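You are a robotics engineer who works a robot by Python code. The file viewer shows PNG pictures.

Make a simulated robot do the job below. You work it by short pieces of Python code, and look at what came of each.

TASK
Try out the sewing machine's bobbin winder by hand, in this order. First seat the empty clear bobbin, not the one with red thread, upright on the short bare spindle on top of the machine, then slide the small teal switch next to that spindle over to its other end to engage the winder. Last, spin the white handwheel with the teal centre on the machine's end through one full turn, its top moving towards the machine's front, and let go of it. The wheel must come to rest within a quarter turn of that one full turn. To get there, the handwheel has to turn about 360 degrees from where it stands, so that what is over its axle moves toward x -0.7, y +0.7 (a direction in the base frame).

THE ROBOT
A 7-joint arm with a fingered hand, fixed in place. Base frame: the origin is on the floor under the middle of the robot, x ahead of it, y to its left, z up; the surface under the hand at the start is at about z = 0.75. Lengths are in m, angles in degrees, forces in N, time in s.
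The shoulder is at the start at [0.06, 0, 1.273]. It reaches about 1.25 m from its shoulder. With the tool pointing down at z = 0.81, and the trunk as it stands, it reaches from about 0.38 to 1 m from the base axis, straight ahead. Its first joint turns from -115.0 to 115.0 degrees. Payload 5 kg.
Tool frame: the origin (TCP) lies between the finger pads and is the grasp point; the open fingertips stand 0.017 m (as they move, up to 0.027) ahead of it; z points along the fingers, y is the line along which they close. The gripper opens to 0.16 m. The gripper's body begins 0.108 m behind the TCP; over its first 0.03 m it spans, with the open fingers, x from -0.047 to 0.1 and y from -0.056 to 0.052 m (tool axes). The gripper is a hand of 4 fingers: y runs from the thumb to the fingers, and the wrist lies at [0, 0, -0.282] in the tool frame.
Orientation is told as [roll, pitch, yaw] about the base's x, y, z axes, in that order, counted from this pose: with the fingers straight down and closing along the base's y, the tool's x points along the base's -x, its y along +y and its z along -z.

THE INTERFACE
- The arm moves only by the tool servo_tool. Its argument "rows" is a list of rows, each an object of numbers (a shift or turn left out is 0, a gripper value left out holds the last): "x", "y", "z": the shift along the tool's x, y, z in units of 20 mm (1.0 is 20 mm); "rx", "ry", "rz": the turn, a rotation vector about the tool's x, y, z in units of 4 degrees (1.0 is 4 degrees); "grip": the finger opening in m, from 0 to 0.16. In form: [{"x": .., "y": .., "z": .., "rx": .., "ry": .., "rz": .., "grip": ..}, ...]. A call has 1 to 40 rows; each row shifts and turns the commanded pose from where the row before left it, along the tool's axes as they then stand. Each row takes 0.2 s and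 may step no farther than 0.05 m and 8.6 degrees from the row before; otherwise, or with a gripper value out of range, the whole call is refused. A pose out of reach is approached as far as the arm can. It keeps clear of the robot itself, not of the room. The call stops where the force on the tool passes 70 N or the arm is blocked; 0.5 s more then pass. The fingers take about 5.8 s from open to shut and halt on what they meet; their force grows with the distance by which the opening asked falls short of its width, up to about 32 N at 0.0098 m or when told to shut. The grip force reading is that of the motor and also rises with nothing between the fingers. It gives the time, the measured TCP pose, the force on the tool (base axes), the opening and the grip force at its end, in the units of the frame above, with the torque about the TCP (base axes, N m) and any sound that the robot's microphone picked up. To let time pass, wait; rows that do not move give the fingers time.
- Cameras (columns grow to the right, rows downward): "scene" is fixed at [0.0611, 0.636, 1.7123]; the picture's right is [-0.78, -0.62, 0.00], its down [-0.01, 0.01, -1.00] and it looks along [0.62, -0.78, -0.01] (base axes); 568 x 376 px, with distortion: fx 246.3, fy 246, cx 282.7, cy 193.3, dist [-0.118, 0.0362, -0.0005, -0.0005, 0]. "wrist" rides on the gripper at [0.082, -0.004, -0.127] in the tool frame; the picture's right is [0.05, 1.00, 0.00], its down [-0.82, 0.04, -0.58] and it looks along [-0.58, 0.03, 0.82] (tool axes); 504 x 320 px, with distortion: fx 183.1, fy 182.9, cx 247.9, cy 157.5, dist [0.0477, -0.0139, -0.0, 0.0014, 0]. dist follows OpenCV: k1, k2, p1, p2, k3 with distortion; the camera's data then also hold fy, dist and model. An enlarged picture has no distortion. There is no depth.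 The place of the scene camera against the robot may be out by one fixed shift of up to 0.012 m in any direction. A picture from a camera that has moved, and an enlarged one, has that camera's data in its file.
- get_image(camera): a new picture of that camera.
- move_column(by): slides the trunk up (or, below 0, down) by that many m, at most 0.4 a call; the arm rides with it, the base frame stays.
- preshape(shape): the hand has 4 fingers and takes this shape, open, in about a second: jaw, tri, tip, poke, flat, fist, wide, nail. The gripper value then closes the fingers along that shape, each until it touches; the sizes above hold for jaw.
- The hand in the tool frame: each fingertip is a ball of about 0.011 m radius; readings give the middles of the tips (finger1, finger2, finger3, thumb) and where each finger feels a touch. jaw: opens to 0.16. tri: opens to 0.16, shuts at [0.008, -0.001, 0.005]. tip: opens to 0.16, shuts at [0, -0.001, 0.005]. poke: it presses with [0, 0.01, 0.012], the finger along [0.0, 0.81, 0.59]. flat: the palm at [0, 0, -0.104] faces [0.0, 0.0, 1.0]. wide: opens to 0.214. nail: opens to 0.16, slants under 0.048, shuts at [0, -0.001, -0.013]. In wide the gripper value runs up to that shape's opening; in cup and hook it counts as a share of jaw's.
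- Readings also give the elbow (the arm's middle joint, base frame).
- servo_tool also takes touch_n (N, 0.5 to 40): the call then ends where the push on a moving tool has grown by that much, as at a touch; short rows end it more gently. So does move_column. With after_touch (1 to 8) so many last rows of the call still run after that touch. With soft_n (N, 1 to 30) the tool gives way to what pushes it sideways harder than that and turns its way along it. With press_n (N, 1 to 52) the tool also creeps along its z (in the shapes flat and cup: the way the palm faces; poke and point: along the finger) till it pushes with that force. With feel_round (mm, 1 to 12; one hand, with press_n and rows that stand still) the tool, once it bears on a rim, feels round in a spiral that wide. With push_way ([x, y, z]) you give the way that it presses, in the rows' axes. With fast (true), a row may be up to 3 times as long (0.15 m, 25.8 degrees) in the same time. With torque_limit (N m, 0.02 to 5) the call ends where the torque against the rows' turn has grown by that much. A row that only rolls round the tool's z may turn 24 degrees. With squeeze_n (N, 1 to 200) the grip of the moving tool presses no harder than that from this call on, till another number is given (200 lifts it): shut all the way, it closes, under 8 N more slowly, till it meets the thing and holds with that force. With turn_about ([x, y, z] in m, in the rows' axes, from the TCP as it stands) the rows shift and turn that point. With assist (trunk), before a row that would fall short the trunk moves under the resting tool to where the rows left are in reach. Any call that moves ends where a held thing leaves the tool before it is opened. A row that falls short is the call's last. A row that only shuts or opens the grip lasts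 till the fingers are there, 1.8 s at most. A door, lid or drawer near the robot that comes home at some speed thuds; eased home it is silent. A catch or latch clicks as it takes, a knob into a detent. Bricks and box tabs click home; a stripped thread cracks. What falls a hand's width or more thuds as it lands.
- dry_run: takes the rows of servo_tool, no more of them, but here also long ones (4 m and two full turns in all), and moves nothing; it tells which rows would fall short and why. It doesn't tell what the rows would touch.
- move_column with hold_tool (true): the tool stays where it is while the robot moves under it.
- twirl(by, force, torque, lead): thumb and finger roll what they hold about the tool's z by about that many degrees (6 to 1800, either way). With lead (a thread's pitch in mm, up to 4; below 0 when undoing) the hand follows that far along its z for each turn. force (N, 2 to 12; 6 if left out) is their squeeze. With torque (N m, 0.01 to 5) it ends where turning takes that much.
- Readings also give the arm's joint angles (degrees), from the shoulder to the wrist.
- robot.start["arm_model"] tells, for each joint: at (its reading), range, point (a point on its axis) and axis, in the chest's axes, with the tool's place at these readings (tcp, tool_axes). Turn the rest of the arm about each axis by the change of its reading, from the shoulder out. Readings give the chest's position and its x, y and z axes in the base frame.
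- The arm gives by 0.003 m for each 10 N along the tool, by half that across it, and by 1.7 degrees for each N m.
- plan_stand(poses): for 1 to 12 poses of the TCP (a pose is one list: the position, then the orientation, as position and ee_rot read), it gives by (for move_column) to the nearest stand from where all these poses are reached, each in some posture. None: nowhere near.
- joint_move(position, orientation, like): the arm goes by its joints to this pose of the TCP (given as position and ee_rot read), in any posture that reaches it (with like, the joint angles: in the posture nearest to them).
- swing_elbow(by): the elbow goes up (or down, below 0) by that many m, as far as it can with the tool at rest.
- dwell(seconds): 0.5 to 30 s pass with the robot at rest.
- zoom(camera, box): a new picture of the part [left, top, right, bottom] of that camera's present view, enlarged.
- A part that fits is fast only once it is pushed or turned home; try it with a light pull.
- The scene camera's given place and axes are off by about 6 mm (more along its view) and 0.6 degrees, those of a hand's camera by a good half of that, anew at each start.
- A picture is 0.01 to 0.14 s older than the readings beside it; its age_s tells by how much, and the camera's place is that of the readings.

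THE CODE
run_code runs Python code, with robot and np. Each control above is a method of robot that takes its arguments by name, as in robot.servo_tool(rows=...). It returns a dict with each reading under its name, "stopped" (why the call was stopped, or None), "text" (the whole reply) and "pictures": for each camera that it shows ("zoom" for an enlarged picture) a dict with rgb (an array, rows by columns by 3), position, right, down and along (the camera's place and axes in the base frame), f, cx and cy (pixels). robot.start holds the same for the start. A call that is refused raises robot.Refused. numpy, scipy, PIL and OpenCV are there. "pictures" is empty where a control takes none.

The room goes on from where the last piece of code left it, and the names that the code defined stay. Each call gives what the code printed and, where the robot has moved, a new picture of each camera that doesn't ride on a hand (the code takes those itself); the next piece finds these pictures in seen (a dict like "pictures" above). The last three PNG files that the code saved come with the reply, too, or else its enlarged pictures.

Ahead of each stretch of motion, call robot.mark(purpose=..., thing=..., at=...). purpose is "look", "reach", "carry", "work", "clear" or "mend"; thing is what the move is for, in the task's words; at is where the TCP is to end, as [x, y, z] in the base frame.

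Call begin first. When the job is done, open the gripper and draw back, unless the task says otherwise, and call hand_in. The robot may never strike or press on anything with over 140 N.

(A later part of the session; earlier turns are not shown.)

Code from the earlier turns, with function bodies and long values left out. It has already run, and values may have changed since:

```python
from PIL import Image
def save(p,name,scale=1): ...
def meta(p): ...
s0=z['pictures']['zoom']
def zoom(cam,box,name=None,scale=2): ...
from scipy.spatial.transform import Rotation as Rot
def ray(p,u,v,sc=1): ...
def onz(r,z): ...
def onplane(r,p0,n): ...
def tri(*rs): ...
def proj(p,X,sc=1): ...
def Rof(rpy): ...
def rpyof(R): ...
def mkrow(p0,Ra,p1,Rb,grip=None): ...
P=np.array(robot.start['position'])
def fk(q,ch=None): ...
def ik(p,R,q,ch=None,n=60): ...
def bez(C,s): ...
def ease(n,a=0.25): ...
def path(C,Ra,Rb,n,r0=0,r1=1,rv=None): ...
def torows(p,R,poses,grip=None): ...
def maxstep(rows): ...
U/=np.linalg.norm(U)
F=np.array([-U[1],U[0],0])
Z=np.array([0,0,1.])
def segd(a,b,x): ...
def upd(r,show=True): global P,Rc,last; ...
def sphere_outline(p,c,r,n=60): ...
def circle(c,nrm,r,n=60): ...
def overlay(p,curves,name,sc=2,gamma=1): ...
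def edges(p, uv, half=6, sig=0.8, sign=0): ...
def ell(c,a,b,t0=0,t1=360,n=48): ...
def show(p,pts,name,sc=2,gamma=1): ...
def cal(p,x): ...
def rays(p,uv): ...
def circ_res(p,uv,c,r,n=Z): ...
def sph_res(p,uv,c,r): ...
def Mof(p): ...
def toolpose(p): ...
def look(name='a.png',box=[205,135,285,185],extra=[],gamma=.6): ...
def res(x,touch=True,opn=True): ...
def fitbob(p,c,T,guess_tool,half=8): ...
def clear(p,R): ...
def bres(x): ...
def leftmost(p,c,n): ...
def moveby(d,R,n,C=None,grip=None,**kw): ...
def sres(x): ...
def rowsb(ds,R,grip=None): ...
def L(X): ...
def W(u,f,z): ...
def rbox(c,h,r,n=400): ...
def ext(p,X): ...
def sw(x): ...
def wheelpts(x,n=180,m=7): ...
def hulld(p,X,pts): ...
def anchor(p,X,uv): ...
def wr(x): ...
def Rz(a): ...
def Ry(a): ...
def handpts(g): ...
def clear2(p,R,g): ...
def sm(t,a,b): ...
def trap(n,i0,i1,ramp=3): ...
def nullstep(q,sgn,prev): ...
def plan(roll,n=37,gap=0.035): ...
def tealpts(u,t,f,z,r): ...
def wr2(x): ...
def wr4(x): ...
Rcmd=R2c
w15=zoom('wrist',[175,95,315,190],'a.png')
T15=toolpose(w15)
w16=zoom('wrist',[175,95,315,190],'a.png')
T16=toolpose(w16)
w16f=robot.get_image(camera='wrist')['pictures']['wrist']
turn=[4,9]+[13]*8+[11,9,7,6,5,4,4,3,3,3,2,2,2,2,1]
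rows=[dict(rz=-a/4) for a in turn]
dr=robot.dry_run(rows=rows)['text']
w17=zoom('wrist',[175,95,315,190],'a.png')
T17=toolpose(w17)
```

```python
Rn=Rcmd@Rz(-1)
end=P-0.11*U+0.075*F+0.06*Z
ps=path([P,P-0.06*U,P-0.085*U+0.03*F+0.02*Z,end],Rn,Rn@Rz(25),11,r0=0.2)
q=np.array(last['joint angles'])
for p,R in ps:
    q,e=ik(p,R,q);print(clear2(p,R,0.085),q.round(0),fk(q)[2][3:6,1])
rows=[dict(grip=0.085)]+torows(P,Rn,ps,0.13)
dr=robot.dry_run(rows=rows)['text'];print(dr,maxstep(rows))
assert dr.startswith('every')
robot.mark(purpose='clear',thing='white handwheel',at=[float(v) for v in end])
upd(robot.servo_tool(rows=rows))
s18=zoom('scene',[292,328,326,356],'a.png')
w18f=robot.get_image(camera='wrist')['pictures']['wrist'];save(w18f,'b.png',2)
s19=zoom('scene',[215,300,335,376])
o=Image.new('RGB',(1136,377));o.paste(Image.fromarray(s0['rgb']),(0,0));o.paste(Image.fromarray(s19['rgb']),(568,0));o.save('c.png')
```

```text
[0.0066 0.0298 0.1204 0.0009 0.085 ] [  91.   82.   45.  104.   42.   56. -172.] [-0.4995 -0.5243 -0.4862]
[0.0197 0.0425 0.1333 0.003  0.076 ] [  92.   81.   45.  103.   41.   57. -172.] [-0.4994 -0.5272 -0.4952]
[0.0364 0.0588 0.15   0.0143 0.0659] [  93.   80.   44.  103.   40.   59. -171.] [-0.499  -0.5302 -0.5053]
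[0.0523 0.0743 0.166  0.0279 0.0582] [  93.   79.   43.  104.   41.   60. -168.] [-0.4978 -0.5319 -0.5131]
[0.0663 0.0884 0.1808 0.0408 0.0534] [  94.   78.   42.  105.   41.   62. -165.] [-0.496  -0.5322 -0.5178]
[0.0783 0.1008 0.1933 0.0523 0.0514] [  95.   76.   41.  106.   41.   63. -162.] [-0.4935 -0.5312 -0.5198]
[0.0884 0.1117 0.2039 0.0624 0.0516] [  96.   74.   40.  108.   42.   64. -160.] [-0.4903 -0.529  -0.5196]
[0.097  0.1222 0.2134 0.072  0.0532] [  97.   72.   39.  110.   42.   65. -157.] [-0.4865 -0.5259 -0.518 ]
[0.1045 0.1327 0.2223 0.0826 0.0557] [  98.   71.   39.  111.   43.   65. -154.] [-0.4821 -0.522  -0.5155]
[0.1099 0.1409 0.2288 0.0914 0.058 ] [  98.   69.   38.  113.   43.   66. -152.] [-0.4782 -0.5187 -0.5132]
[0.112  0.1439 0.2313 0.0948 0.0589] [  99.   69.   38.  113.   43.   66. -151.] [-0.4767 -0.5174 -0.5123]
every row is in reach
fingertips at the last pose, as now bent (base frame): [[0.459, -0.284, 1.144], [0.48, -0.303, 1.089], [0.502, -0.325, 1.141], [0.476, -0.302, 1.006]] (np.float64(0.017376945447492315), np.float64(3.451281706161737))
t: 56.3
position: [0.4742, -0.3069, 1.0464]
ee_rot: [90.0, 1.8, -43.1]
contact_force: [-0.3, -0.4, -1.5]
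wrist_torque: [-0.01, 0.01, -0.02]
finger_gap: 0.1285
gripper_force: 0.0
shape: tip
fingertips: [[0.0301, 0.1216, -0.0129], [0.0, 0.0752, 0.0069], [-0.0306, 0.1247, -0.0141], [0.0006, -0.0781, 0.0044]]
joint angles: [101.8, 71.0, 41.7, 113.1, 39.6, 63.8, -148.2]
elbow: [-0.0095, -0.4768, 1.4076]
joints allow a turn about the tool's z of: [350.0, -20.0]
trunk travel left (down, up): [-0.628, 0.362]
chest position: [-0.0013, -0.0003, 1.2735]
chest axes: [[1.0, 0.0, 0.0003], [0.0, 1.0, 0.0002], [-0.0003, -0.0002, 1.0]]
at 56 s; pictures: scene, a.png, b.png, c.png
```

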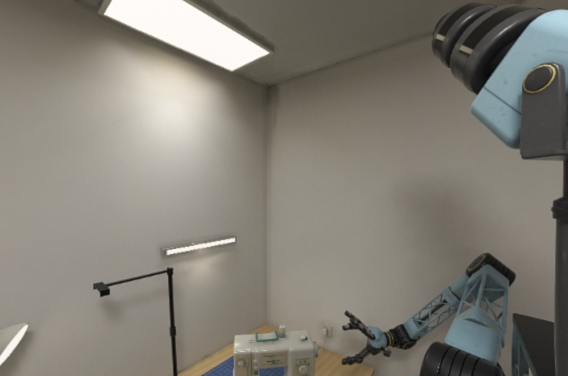

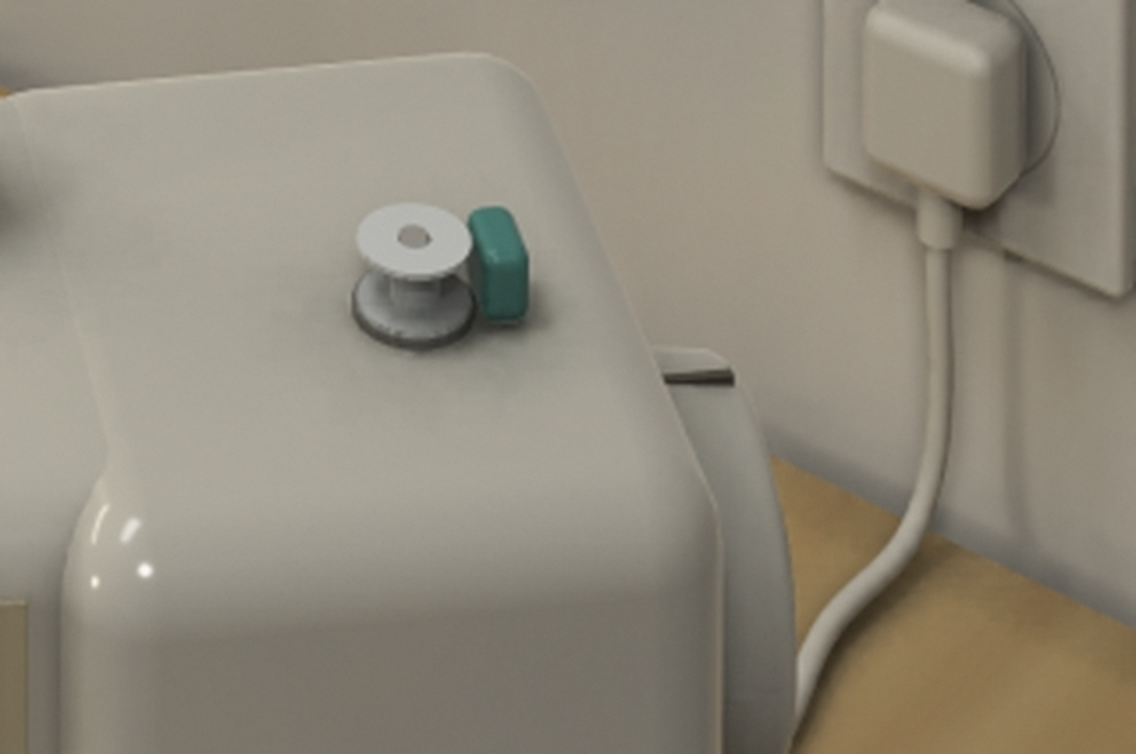

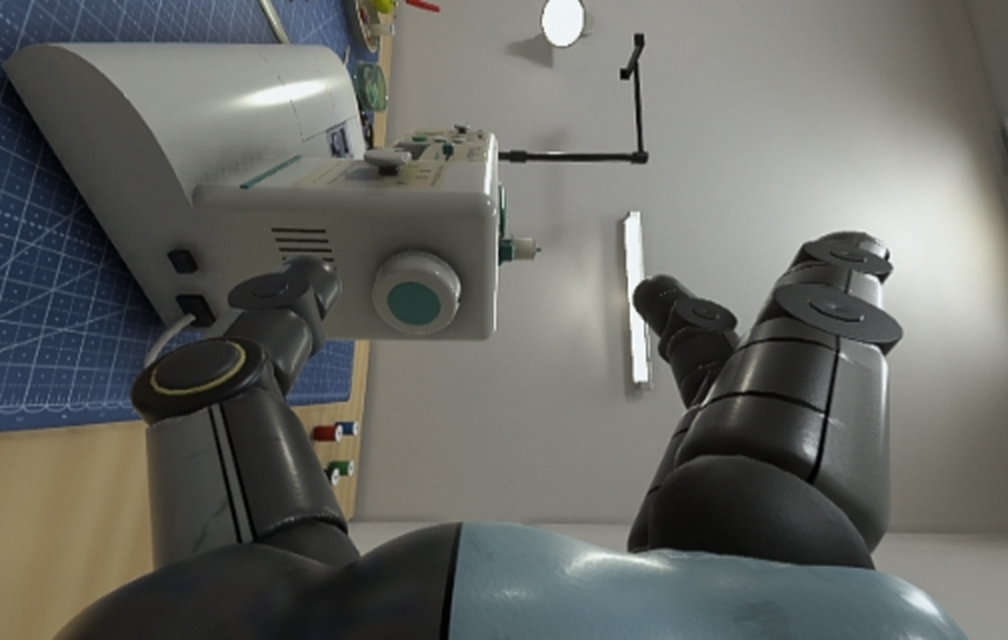

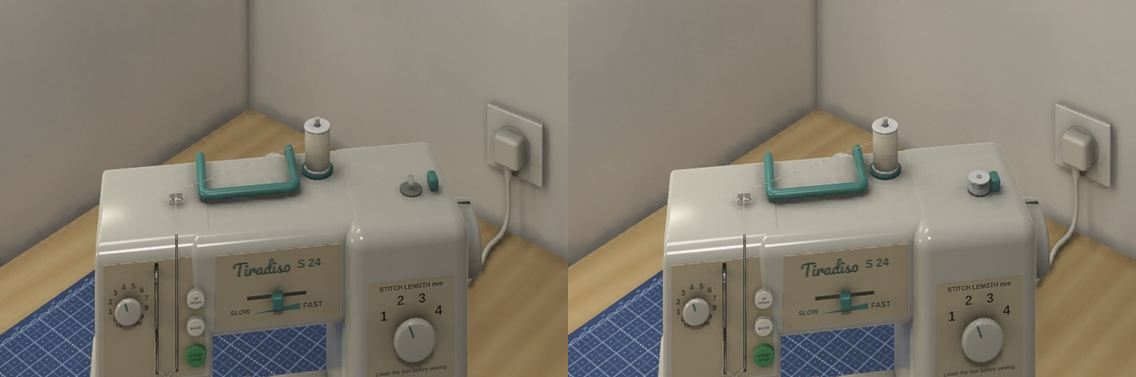

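Request:
hand_in()

```text
Handed in.
```

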